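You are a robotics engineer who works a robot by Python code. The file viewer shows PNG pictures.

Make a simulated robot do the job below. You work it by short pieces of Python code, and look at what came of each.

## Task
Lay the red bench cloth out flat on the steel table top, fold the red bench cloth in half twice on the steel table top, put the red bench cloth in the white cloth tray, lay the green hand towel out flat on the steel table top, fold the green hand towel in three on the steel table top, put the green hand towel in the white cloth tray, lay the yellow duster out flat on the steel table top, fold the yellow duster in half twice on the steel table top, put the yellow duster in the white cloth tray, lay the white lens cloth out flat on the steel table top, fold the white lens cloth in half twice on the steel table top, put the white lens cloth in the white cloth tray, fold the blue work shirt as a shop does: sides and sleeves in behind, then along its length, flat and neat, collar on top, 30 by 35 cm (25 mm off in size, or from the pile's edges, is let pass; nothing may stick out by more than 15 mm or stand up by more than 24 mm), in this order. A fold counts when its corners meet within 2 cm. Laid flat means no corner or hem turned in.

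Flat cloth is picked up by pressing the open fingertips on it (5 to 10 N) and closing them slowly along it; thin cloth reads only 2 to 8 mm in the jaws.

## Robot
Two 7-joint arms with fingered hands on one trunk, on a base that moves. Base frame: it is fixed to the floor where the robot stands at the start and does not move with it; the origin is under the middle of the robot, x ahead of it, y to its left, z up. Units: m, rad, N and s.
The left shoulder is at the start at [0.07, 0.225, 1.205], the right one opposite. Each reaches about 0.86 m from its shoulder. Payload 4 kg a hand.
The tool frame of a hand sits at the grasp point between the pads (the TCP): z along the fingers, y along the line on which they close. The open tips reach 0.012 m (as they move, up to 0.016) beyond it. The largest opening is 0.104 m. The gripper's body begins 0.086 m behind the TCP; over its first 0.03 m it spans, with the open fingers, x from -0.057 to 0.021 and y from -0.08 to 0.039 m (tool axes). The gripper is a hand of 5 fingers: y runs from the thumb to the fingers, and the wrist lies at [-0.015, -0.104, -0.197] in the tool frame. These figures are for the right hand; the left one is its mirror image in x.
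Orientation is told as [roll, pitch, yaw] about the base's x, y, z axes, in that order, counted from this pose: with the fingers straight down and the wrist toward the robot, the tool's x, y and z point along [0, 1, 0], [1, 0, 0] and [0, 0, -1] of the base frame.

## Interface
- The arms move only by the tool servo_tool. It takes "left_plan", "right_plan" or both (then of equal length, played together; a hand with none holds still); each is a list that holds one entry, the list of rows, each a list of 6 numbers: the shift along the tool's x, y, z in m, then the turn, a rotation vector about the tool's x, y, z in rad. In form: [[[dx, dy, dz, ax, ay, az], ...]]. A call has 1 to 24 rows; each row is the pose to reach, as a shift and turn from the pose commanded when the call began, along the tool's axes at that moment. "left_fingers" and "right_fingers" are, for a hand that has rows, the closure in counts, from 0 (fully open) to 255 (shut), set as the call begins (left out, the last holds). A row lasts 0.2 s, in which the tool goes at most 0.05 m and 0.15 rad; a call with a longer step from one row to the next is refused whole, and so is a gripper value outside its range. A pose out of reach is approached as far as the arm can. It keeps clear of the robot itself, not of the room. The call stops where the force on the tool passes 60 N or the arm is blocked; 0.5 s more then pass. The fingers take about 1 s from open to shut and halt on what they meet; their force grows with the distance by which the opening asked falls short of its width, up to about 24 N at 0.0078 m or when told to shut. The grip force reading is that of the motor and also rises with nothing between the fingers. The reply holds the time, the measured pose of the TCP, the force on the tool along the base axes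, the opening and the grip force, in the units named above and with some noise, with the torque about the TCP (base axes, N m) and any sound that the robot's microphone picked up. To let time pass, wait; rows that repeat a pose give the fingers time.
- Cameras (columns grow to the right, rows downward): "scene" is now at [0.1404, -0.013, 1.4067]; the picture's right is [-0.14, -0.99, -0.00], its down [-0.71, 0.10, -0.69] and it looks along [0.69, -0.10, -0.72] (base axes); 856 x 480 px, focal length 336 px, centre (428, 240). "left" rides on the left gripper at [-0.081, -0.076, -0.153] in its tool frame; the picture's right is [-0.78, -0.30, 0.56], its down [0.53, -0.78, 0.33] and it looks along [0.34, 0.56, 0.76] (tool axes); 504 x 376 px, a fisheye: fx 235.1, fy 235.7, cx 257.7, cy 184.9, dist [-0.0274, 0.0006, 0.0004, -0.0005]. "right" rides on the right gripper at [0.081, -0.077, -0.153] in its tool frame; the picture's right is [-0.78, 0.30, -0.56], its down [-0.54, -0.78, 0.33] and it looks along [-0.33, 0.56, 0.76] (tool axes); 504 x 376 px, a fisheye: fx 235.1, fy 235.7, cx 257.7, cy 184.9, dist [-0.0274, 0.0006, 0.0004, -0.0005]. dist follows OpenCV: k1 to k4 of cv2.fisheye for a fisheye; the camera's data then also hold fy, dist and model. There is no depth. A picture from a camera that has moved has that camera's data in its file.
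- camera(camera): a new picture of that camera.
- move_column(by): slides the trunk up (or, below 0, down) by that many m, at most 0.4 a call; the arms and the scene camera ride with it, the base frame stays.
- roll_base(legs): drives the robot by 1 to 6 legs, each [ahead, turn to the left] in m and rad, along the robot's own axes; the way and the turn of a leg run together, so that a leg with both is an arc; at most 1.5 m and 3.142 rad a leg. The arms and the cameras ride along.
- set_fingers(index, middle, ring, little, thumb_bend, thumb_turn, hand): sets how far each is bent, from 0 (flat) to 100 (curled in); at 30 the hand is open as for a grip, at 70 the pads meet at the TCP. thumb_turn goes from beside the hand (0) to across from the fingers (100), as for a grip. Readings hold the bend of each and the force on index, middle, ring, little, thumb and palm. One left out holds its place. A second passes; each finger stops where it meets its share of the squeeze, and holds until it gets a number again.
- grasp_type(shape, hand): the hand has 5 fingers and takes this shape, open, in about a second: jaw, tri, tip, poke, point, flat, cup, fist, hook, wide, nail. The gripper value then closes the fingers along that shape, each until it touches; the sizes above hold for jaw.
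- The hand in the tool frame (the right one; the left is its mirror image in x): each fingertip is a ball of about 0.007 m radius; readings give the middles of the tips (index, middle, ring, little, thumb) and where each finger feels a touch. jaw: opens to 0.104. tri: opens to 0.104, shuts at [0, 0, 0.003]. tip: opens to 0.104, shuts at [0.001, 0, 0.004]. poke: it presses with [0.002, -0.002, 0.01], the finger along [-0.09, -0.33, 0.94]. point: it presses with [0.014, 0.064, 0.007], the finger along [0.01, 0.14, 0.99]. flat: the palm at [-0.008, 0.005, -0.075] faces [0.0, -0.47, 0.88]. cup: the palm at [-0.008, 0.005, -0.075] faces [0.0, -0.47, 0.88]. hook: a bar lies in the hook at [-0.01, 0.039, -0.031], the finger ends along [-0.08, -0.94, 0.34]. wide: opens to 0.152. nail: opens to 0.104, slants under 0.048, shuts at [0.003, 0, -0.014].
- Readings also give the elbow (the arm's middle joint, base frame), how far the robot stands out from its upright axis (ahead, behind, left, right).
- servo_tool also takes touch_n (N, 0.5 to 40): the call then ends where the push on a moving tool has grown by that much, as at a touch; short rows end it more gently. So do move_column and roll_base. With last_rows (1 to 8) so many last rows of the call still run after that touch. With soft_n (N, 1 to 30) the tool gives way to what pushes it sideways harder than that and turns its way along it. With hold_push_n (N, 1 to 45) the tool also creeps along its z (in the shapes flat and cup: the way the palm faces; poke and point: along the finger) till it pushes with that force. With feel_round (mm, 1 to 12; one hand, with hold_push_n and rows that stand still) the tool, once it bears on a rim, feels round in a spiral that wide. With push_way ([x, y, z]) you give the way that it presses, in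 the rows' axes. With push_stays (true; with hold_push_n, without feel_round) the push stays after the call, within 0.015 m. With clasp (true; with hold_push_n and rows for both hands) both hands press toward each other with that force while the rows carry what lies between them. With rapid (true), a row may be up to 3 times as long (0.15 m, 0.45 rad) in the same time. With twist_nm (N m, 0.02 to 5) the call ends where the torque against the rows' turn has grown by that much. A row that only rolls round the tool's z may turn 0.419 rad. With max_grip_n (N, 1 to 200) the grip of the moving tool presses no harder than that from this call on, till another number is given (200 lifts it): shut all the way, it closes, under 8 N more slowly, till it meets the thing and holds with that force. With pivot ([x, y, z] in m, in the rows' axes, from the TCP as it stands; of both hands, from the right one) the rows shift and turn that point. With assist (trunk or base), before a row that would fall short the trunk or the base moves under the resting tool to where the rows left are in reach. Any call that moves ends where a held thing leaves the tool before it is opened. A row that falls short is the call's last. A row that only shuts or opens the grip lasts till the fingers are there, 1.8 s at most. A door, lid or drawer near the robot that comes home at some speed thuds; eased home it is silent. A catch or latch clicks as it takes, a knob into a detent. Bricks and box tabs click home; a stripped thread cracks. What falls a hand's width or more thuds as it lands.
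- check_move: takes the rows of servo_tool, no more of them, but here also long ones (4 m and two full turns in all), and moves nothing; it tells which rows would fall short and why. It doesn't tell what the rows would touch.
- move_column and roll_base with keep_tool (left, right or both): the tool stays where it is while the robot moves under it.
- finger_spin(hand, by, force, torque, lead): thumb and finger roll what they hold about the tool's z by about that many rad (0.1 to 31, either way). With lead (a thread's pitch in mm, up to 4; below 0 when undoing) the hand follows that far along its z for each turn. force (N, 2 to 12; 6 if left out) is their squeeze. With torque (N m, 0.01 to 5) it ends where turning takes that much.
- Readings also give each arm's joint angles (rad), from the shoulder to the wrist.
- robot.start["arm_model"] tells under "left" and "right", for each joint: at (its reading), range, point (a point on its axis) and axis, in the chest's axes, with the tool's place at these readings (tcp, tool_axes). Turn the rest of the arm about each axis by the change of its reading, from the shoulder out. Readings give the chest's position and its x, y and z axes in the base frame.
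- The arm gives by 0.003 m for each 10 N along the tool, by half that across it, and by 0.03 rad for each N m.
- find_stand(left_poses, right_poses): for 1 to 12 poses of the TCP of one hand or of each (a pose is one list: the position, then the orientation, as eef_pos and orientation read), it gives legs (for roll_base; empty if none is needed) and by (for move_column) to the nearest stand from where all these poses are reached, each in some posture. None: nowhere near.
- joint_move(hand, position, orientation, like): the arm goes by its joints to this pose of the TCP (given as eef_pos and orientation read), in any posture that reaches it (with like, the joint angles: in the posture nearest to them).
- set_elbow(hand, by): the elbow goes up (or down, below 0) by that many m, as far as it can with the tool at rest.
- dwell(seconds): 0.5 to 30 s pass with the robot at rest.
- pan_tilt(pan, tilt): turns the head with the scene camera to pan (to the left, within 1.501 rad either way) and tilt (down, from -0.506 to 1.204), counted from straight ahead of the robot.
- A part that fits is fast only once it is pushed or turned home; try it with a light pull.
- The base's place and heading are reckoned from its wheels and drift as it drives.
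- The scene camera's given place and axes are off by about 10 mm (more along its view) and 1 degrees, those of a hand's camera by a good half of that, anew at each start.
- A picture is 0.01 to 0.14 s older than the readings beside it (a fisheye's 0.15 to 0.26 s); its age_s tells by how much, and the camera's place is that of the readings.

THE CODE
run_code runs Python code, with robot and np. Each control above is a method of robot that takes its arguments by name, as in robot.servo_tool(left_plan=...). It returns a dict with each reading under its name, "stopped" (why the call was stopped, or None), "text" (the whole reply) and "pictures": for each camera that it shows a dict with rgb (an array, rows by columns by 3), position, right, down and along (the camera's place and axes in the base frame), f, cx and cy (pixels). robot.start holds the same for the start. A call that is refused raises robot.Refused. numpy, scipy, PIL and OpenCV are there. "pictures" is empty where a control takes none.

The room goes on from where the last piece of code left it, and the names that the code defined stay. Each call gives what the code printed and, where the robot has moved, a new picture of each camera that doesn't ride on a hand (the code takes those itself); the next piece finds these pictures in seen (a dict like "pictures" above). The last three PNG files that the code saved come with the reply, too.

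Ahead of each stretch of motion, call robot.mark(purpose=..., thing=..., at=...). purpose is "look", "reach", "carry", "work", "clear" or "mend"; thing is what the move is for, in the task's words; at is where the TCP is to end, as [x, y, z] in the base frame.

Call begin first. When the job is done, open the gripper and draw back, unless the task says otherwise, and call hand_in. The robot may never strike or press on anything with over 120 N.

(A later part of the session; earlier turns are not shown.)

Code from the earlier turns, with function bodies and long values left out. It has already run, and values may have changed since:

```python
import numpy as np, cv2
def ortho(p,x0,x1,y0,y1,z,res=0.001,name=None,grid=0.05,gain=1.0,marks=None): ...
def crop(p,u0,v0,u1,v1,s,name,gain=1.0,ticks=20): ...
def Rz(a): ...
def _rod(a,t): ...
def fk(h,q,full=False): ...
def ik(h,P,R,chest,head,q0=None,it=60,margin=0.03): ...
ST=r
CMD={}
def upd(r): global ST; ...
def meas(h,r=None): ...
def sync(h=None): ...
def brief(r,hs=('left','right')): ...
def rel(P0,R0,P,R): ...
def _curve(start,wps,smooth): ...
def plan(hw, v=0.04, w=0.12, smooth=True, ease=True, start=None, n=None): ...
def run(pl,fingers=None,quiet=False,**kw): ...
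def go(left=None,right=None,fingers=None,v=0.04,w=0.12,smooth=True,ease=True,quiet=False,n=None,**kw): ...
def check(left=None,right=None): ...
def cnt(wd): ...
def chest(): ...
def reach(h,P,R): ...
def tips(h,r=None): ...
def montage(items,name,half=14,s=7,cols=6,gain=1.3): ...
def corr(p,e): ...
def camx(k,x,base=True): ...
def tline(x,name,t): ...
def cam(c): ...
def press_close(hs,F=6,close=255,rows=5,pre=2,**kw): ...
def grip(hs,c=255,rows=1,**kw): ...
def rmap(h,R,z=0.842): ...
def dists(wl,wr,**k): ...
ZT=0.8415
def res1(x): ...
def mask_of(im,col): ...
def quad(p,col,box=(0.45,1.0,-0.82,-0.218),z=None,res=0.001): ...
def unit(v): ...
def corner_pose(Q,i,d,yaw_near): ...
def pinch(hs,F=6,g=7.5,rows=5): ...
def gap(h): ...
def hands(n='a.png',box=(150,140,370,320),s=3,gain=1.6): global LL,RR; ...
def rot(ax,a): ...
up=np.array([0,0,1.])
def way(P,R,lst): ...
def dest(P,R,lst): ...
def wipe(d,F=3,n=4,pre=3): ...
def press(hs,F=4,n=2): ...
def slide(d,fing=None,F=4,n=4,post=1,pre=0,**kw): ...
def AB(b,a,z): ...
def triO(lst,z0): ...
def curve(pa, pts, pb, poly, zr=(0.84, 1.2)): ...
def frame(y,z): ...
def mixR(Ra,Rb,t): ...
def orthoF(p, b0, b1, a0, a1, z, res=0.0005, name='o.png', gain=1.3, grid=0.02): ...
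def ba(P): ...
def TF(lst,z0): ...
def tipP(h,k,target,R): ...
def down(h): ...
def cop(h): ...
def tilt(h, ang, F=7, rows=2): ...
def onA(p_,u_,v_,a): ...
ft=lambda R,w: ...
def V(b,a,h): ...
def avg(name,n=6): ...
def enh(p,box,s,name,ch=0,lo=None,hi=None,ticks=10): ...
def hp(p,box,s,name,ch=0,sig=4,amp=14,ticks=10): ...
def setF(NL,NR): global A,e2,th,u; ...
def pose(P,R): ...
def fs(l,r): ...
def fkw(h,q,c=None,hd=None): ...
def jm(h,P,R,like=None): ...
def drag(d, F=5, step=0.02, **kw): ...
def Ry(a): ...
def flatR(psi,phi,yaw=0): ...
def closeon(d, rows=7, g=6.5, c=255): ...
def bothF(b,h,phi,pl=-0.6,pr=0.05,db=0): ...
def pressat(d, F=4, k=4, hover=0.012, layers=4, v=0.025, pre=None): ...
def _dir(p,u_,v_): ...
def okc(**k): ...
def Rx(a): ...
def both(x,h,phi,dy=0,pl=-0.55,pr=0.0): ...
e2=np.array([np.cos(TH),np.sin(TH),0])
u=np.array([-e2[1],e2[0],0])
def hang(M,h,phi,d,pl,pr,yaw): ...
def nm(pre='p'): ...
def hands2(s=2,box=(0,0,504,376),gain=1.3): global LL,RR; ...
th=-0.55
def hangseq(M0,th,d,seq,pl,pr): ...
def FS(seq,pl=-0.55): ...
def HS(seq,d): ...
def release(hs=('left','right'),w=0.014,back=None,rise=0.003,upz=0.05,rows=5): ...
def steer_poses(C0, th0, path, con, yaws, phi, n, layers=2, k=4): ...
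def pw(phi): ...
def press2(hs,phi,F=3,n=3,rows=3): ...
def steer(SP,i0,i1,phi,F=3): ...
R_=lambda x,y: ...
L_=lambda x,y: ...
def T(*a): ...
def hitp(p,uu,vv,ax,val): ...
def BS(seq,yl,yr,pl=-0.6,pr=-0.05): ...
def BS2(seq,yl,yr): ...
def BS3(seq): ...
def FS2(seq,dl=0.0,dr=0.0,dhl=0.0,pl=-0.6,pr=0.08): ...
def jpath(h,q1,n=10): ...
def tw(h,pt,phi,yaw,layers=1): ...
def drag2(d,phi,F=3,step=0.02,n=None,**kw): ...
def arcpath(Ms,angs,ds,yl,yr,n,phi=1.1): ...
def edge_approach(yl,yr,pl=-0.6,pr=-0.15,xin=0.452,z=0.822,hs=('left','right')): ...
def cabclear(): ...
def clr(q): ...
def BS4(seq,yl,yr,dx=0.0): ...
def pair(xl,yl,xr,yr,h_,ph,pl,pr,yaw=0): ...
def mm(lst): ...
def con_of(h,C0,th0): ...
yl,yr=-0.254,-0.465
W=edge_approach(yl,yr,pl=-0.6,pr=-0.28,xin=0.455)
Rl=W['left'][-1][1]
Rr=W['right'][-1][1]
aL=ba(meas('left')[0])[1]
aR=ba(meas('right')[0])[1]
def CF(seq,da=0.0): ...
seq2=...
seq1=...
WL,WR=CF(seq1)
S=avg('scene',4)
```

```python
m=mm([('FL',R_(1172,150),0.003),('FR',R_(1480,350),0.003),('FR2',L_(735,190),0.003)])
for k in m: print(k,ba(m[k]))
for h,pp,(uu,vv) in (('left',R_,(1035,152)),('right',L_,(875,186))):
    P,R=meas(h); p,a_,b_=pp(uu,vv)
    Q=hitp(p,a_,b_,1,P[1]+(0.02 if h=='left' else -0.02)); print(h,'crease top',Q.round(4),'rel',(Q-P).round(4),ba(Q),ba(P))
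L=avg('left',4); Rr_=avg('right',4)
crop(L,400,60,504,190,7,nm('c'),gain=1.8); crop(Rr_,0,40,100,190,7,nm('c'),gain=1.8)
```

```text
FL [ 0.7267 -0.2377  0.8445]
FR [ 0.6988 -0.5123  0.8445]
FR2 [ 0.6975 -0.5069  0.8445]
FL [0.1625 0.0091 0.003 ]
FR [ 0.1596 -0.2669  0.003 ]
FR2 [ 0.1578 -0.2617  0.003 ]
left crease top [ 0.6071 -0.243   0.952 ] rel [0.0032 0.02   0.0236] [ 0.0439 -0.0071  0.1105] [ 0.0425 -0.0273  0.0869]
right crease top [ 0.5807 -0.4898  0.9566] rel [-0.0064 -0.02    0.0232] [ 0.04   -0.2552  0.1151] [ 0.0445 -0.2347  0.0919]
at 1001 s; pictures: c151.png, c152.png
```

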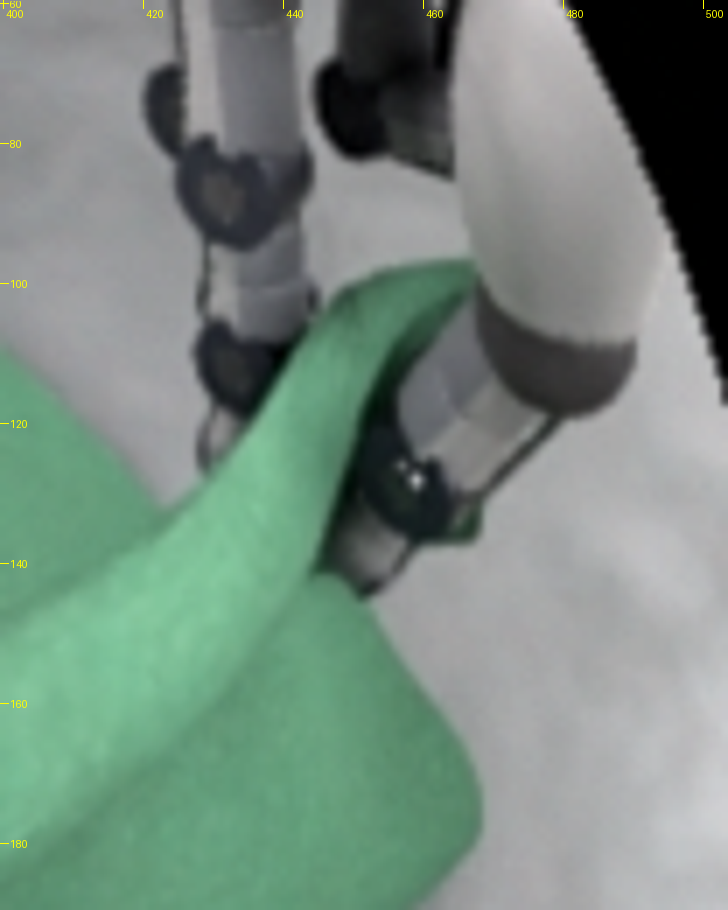

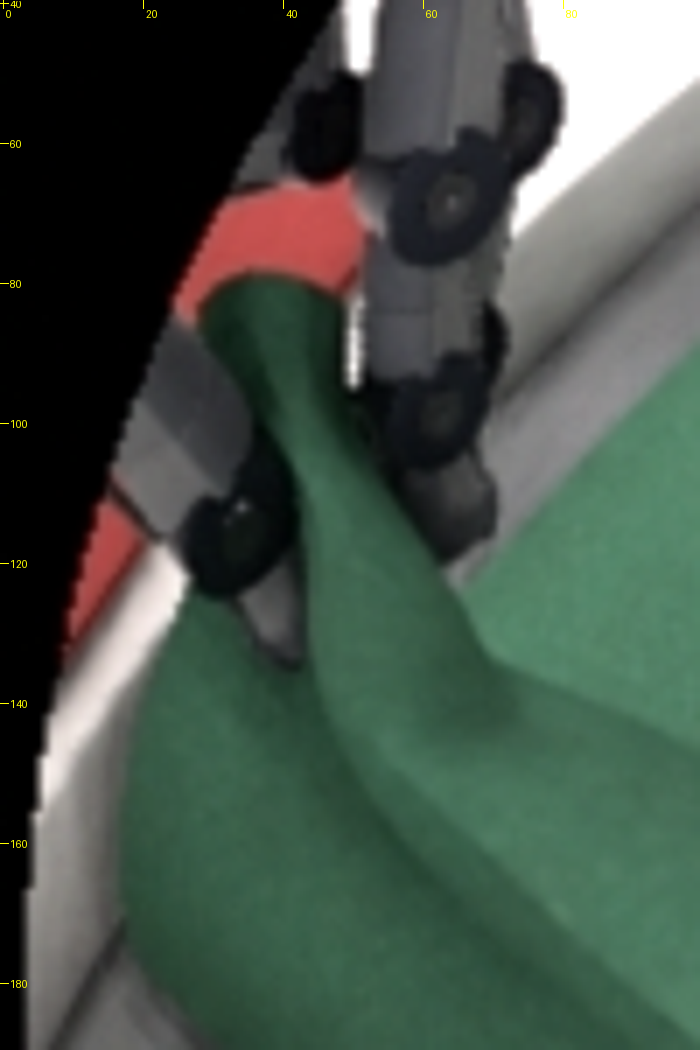

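```python
seq2=[(0.092,0.062,1.73,-0.25,0.05,th,0.011),(0.124,0.031,1.8,-0.22,0.08,th,0.013)]
WL,WR=CF(seq2); WL=[(P+u*0.002*(i+1)/2+up*0.003,R) for i,(P,R) in enumerate(WL)]
r=go(left=WL,right=WR,v=0.02)
print(ba(meas('left')[0]),ba(meas('right')[0]),gap('left'),gap('right'))
hands2(s=1.9,gain=1.5)
S=avg('scene',4); o=ortho(S,0.38,0.88,-0.62,-0.18,ZT+0.004,res=0.0005,name=nm('o'),gain=1.4)
```

```text
left p [0.684, -0.2619, 0.8765] o [-0.219, 0.228, -0.086] F [-0.6, -1.8, -0.1] w 0.0001 gf 6.7 ff [0.0, 0.1, 0.1, 0.0, 0.0, 0.1] el [0.4156, 0.0199, 1.0379]
right p [0.6697, -0.4727, 0.8738] o [0.077, 0.228, -0.092] F [0.5, 1.9, 1.2] w 0.0001 gf 6.7 ff [0.1, 0.1, 0.1, 0.1, 0.1, 0.0] el [0.2971, -0.5083, 1.0878]
t 1002.4 stopped None 
[ 0.1222 -0.0189  0.035 ] [ 0.1271 -0.2301  0.0323] [0.0219, 0.0199] [0.0196, 0.0212]
at 1002 s; pictures: scene, h153.png, o154.png
```

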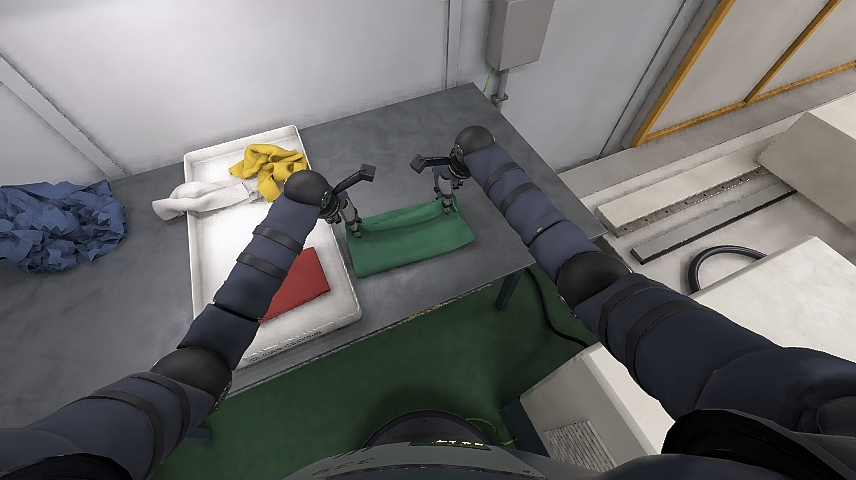

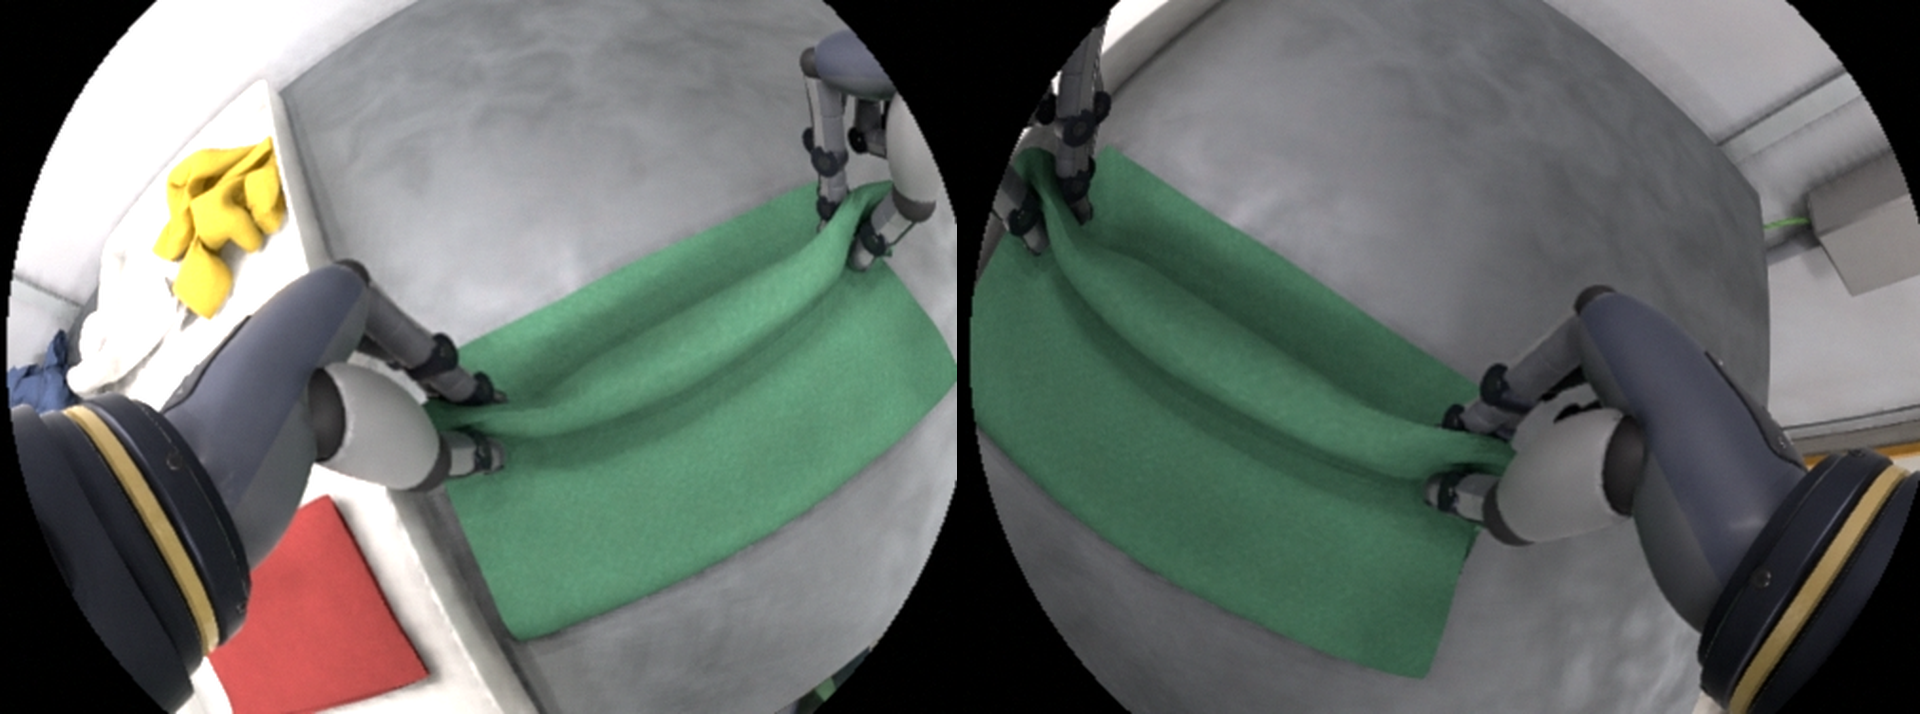

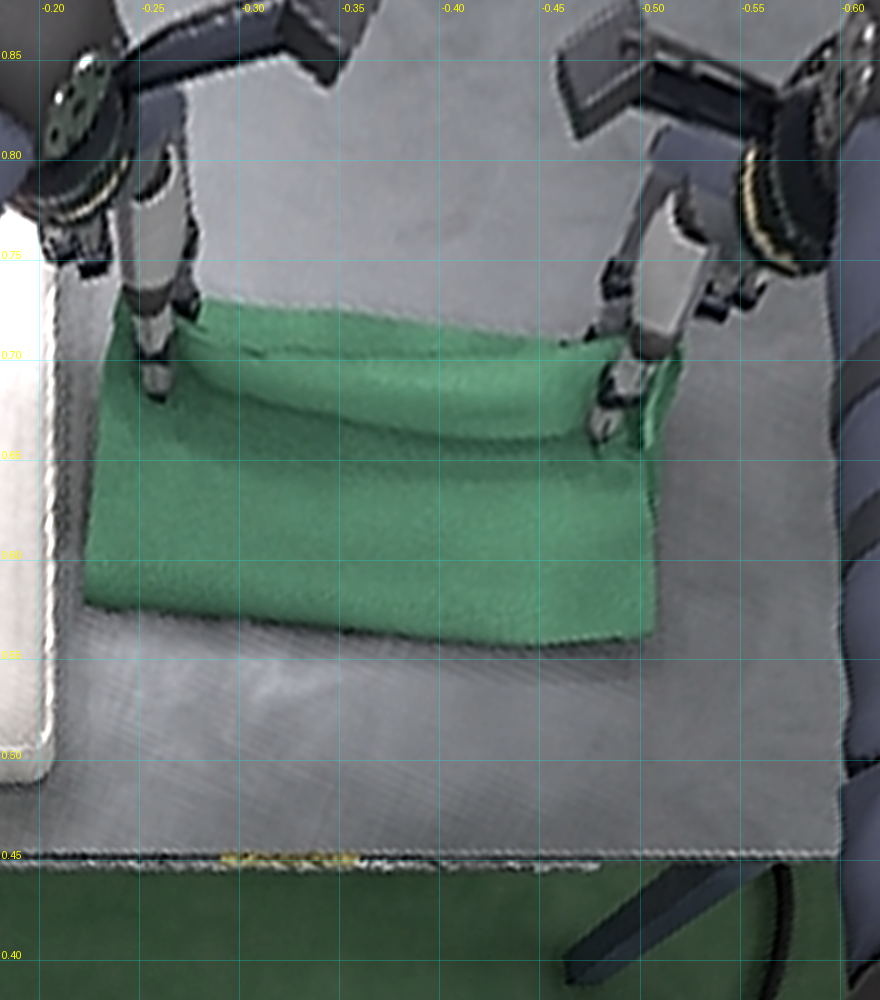

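```python
robot.mark(purpose='clear',thing='green hand towel',at=(meas('left')[0]+e2*0.04+up*0.02).tolist())
release(w=0.026,rise=0.001,rows=3)
PL,RL_=CMD['left']; PR,RR_=CMD['right']
r=go(left=[(PL+e2*0.022+up*0.001,RL_),(PL+e2*0.042+up*0.006,RL_)],right=[(PR+e2*0.022+up*0.001,RR_),(PR+e2*0.042+up*0.006,RR_)],v=0.015)
hands2(s=1.9,gain=1.5)
S=avg('scene',4); o=ortho(S,0.38,0.88,-0.62,-0.18,ZT+0.010,res=0.0005,name=nm('o'),gain=1.4)
```

```text
[[0.0423, 0.0426], [0.0416, 0.0412]]
left p [0.7283, -0.2662, 0.8824] o [-0.219, 0.229, -0.085] F [-0.5, 0.3, 0.6] w 0.027 gf 0.1 ff [0.0, 0.1, 0.0, 0.0, 0.0, 0.1] el [0.4443, 0.0009, 1.0541]
right p [0.7088, -0.4774, 0.8809] o [0.075, 0.227, -0.092] F [0.0, 0.1, 0.3] w 0.0274 gf 0.1 ff [0.1, 0.0, 0.0, 0.0, 0.0, 0.0] el [0.3382, -0.4929, 1.1237]
t 1005.3 stopped None
at 1005 s; pictures: scene, h155.png, o156.png
```

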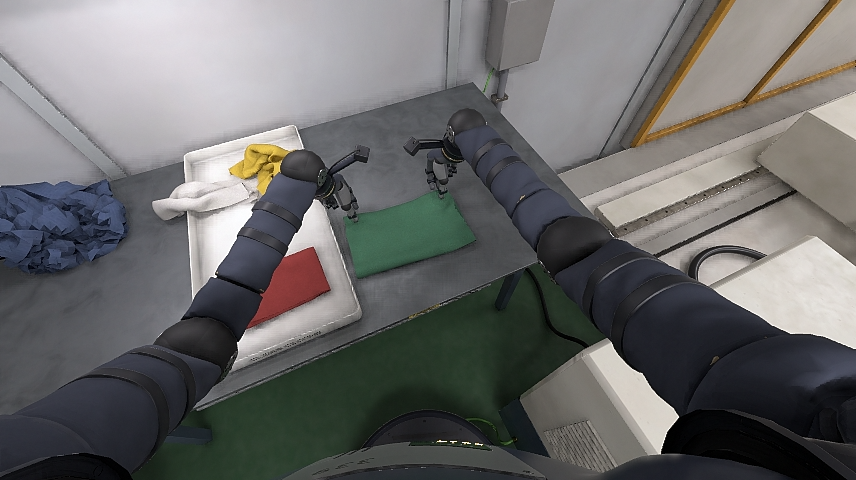

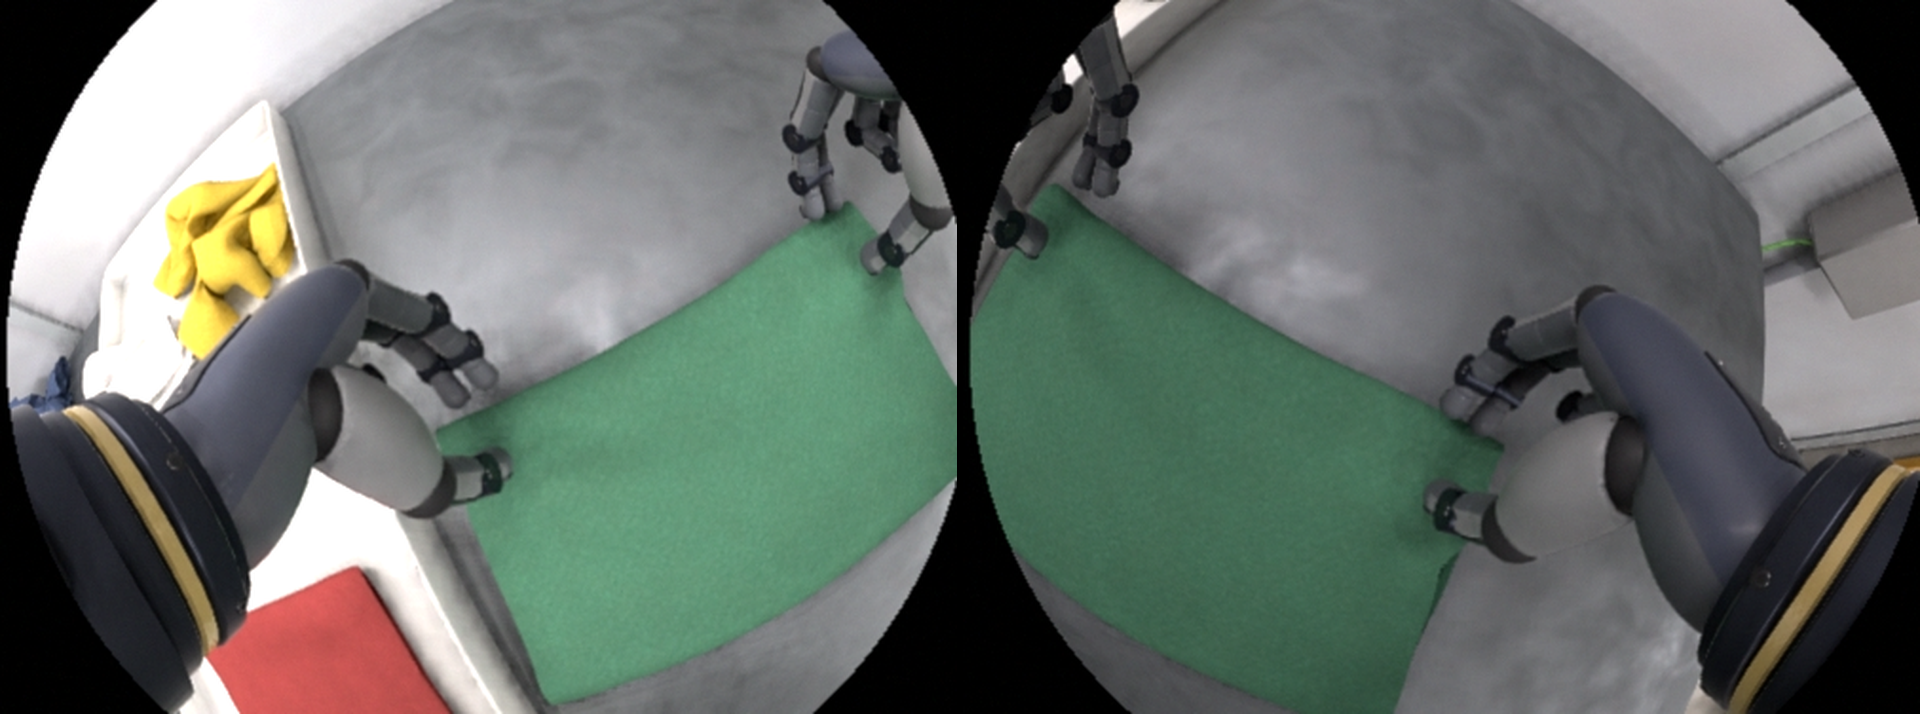

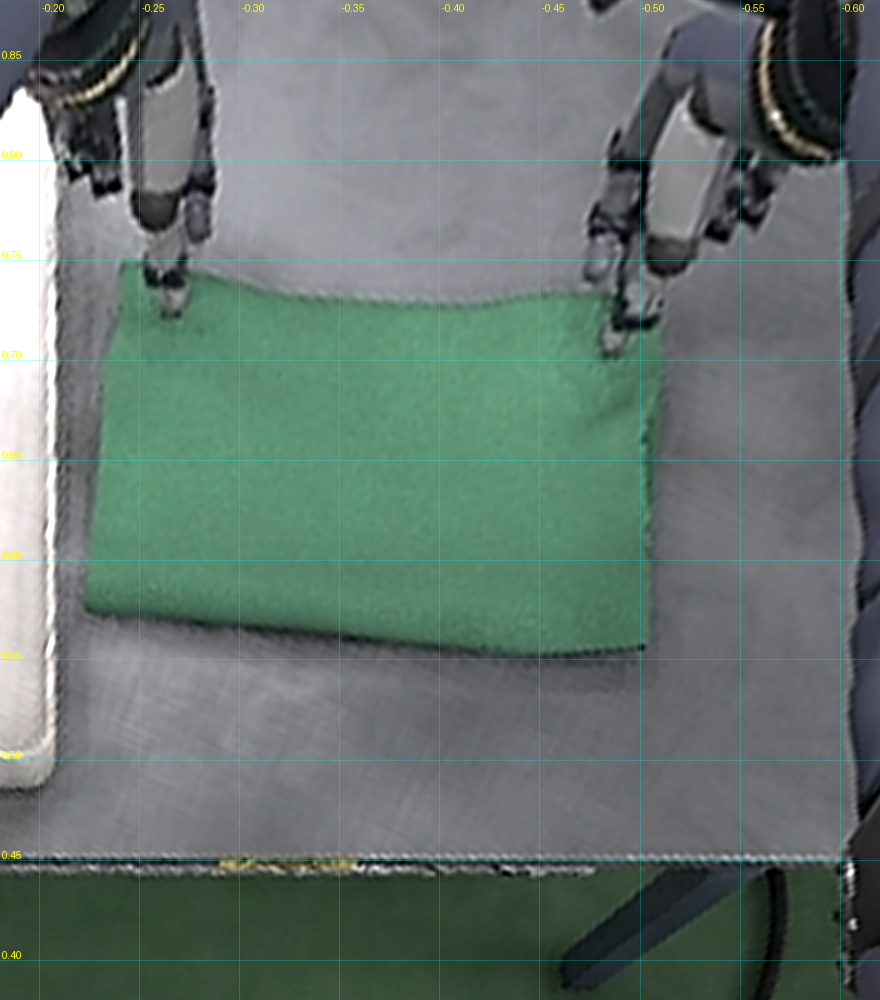

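```python
a_=T(L_(437,432),R_(1055,185)); b_=T(L_(848,202),R_(1503,445)); print(ba(a_),ba(b_))
c_=T(L_(551,703),(S,357,277)); print(ba(c_))
L=avg('left',4); Rr_=avg('right',4)
crop(L,400,80,504,230,6,nm('c'),gain=1.8); crop(Rr_,0,60,120,190,7,nm('c'),gain=1.8)
crop(Rr_,210,200,320,376,5,nm('c'),gain=1.9)
```

```text
[ 0.7374 -0.2403  0.8617] [0.0004, 0.0004]
[ 0.7215 -0.5088  0.8594] [0.0001, 0.0001]
[0.1735 0.0074 0.0202] [ 0.1819 -0.2614  0.0179]
[ 0.5789 -0.2221  0.851 ] [0.0007, 0.0007]
[0.014  0.0112 0.0095]
at 1005 s; pictures: c157.png, c158.png, c159.png
```

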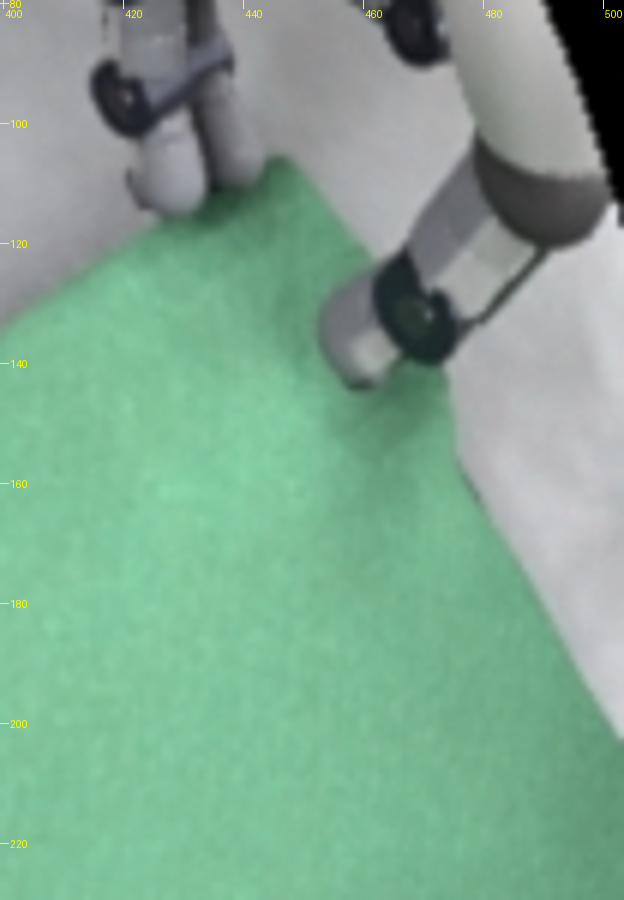

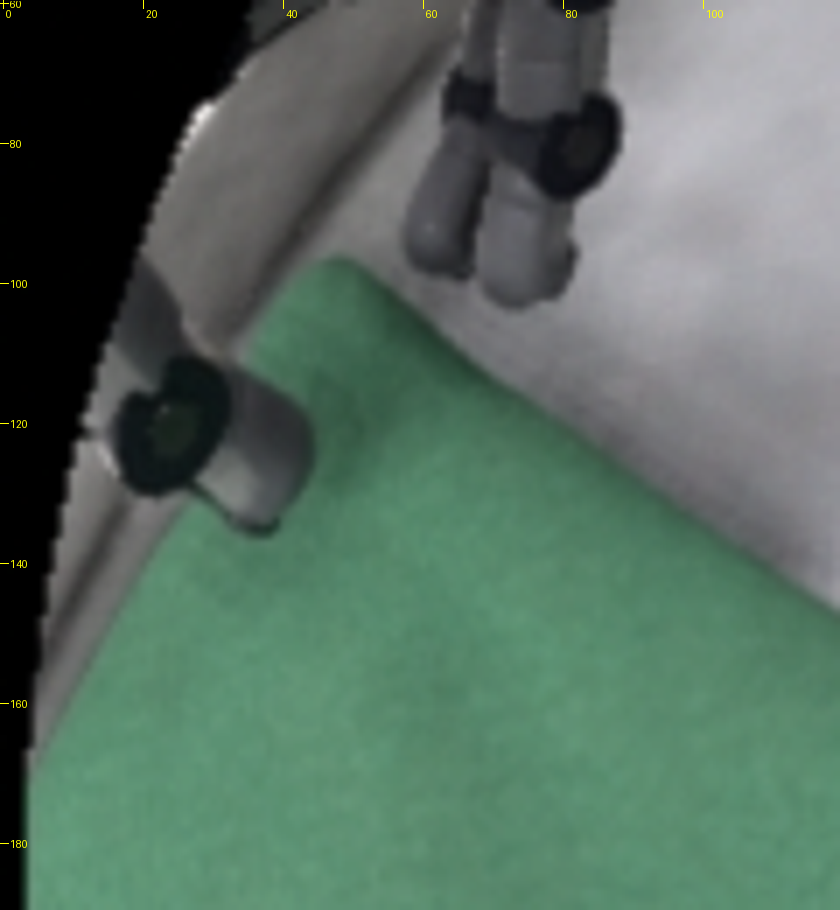

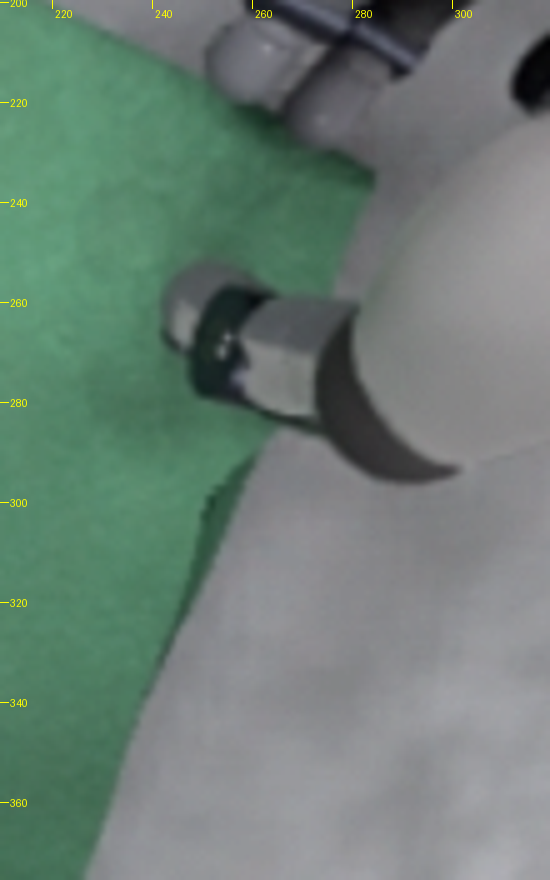

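```python
robot.mark(purpose='mend',thing='green hand towel',at=[0.705,-0.484,0.86])
Rr=flatR(0.03,1.8,th)
r=go(right=[(np.array([0.719,-0.483,0.872]),Rr),(np.array([0.7185,-0.484,0.8595]),Rr)],fingers={'right':cnt(0.033)},n=3)
print(tips('right')[[0,1,4]].round(4))
hands2(s=1.9,gain=1.5)
```

```text
right p [0.7151, -0.4832, 0.8591] o [0.03, 0.231, -0.09] F [0.4, -0.1, -0.8] w 0.0327 gf 0.1 ff [0.0, 0.1, 0.0, 0.0, 0.0, 0.0] el [0.3504, -0.4835, 1.139]
t 1006.3 stopped None 
[[ 0.7376 -0.4767  0.8499]
 [ 0.7371 -0.4932  0.8493]
 [ 0.6908 -0.4809  0.8618]]
at 1006 s; pictures: scene, h160.png
```

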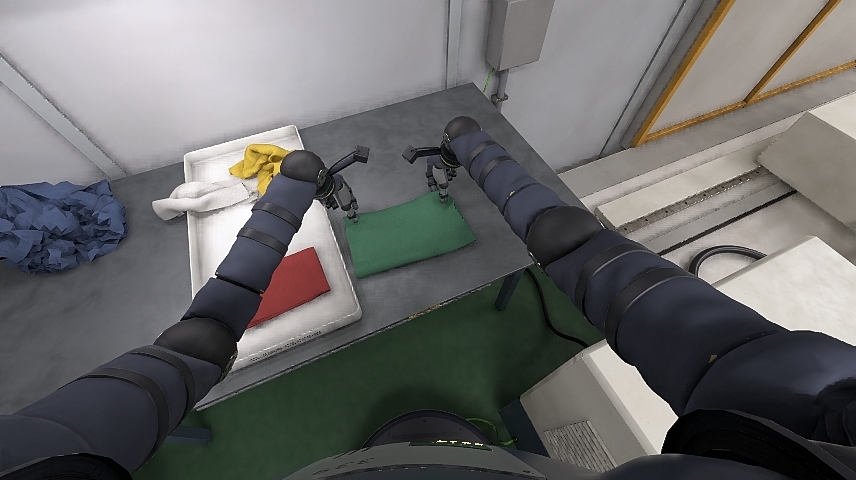

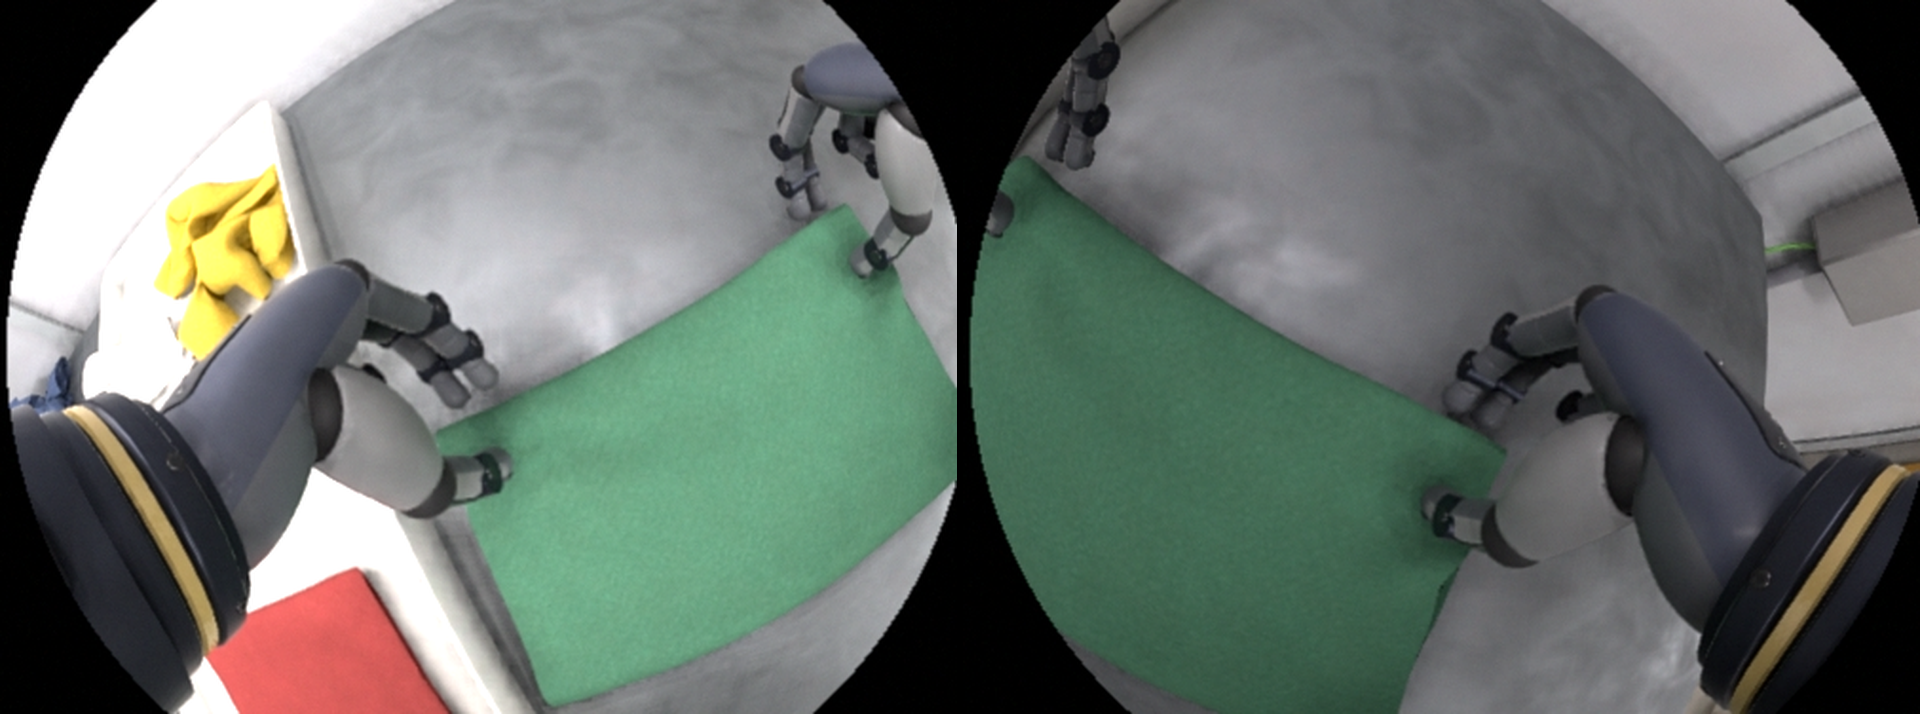

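```python
P,R=CMD['right']
r=closeon({'right':[P-e2*0.008-up*0.002,P-e2*0.009-up*0.001]},rows=6,g=6.5)
print(tips('right')[[0,1,4]].round(4))
hands2(s=1.9,gain=1.5)
```

```text
right p [0.7078, -0.4818, 0.8601] o [0.03, 0.229, -0.092] F [0.5, 0.3, 2.3] w 0.0 gf 5.2 ff [0.1, 0.0, 0.0, 0.0, 0.0, 0.0] el [0.3438, -0.4934, 1.1288]
t 1008.0 stopped None 
right gap [0.0214, 0.0218]
[[ 0.7124 -0.472   0.8548]
 [ 0.7114 -0.49    0.8532]
 [ 0.693  -0.48    0.8591]]
at 1008 s; pictures: scene, h161.png
```

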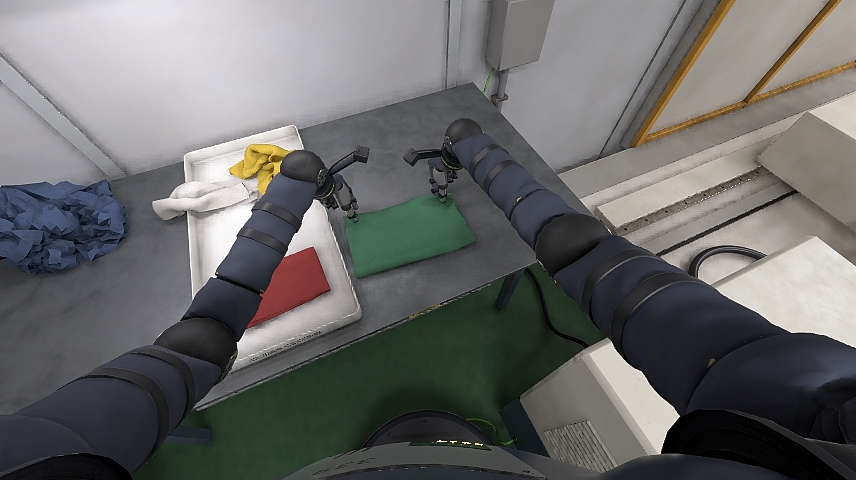

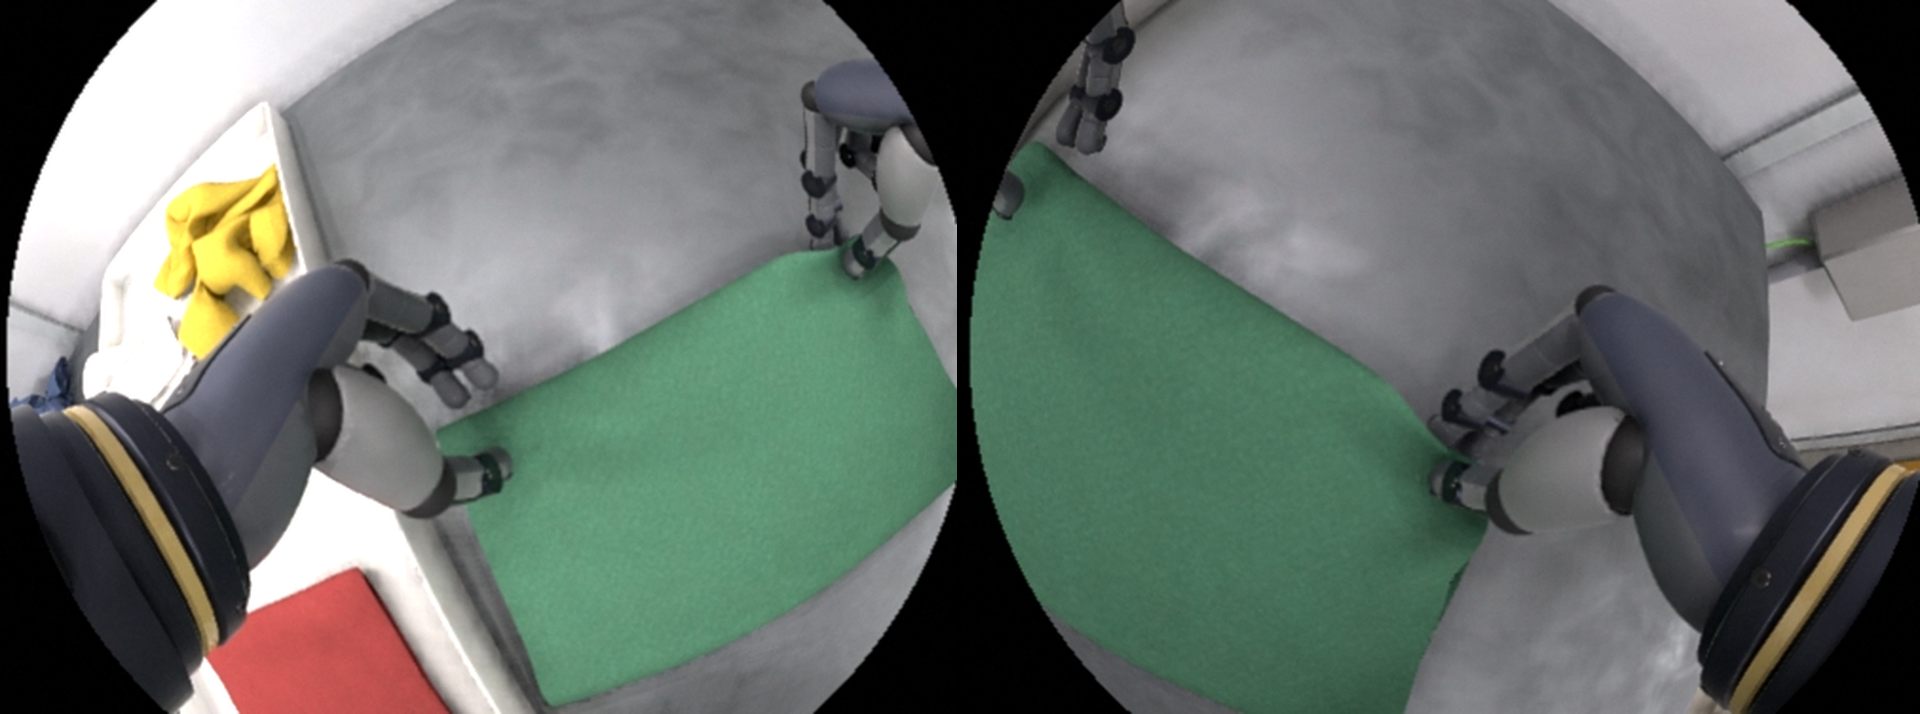

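```python
P0,R0=meas('right')
r=go(right=[(P0-e2*0.012+up*0.028,R0),(P0-e2*0.045+up*0.058,flatR(0.03,1.7,th))],v=0.02)
print(gap('right'))
hands2(s=1.9,gain=1.5)
```

```text
right p [0.6626, -0.4785, 0.9185] o [0.028, 0.129, -0.096] F [0.5, 0.8, -1.1] w 0.0 gf 6.5 ff [0.1, 0.1, 0.0, 0.0, 0.0, 0.0] el [0.2795, -0.5335, 1.0844]
t 1009.8 stopped None 
[0.02, 0.0206]
at 1010 s; pictures: scene, h162.png
```

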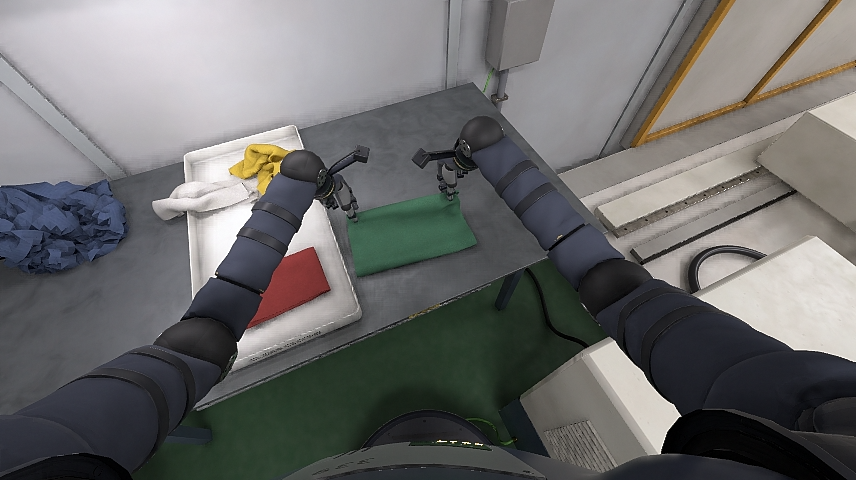

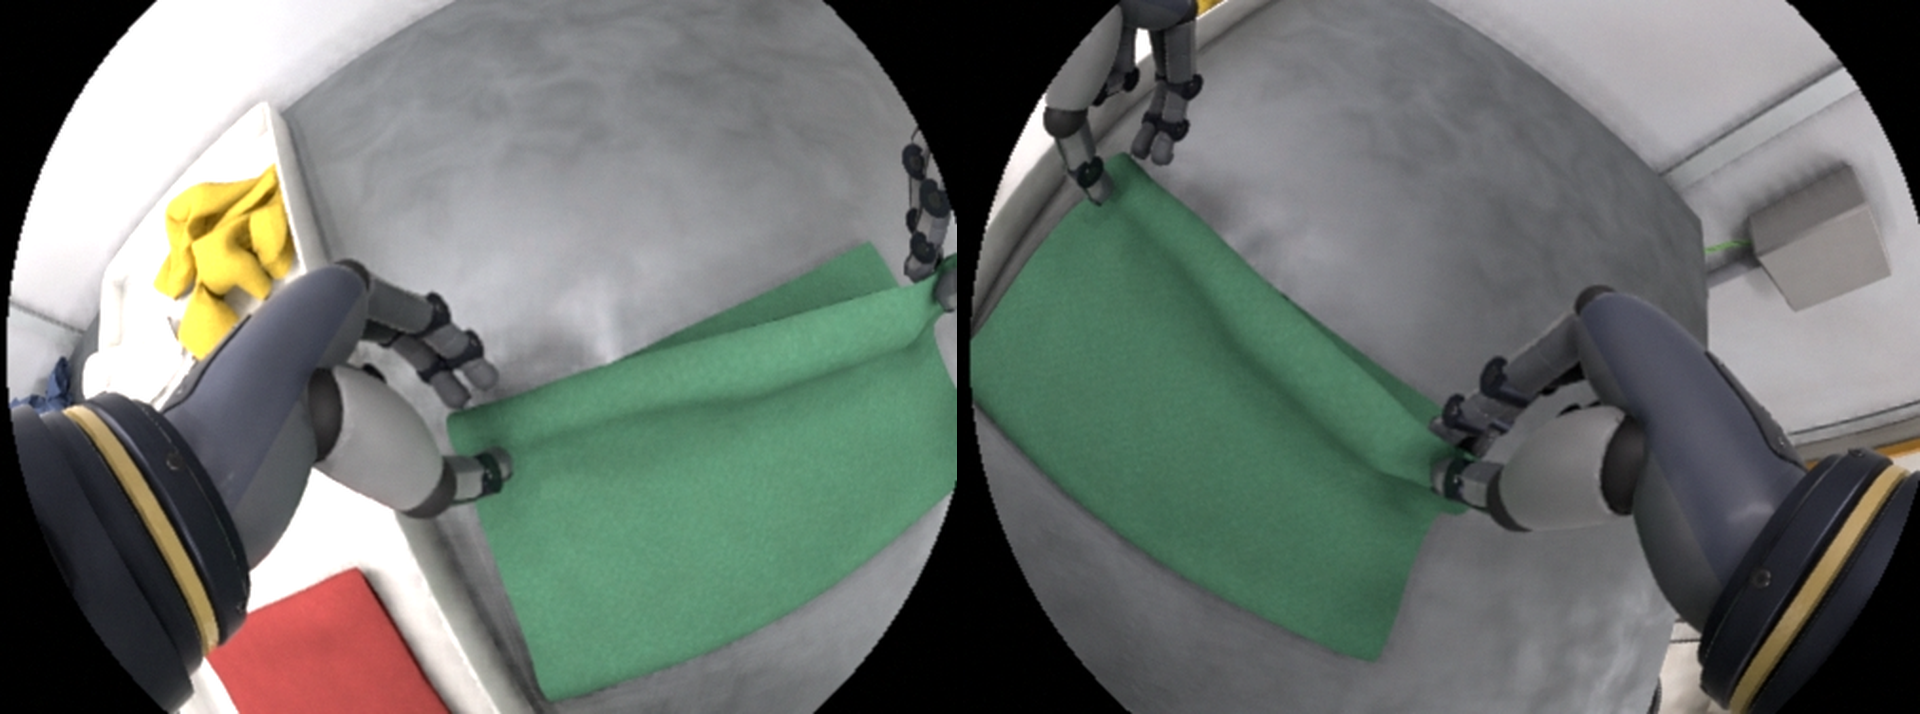

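```python
m=mm([('FR',L_(871,241),0.004),('Fm',L_(700,322),0.004),('Fm2',L_(625,356),0.004),('c2R',R_(1380,660),0.010),('c2L',L_(548,699),0.010)])
a_=T(L_(448,415),R_(1122,153))
S=avg('scene',4); o=ortho(S,0.50,0.80,-0.58,-0.18,ZT+0.010,res=0.0005,name=nm('o'),gain=1.4)
```

```text
FR [ 0.6955 -0.5146  0.8455]
Fm [ 0.7176 -0.3834  0.8455]
Fm2 [ 0.7243 -0.3399  0.8455]
c2R [ 0.5441 -0.504   0.8515]
c2L [ 0.5817 -0.2201  0.8515]
[ 0.7408 -0.2479  0.8619] [0.0012, 0.0012]
at 1010 s; pictures: o163.png
```

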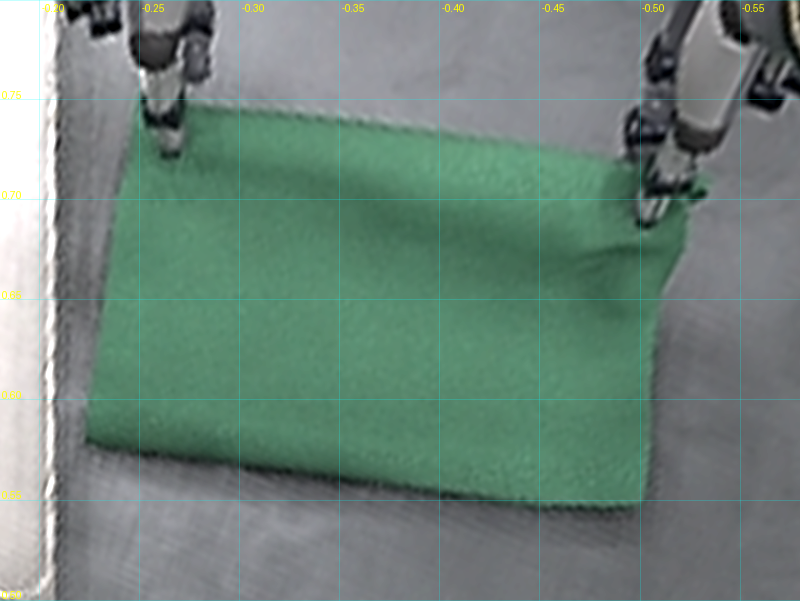

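```python
R1=flatR(0.03,1.8,-0.14)
r=go(right=[(np.array([0.660,-0.481,0.895]),flatR(0.03,1.75,-0.12)),(np.array([0.672,-0.484,0.874]),R1),(np.array([0.684,-0.486,0.8645]),R1)],v=0.015)
print(gap('right'),tips('right')[[0,1,4]].round(4))
hands2(s=1.9,gain=1.5)
S=avg('scene',4); o=ortho(S,0.50,0.80,-0.58,-0.18,ZT+0.010,res=0.0005,name=nm('o'),gain=1.4)
```

```text
right p [0.6844, -0.4877, 0.8629] o [0.03, 0.232, -0.136] F [-0.2, 0.1, 4.2] w 0.0 gf 6.0 ff [0.0, 0.0, 0.1, 0.1, 0.0, 0.1] el [0.315, -0.5087, 1.1059]
t 1011.7 stopped None 
[0.02, 0.0189] [[ 0.6894 -0.479   0.857 ]
 [ 0.687  -0.4957  0.855 ]
 [ 0.6713 -0.487   0.8608]]
at 1012 s; pictures: scene, h164.png, o165.png
```

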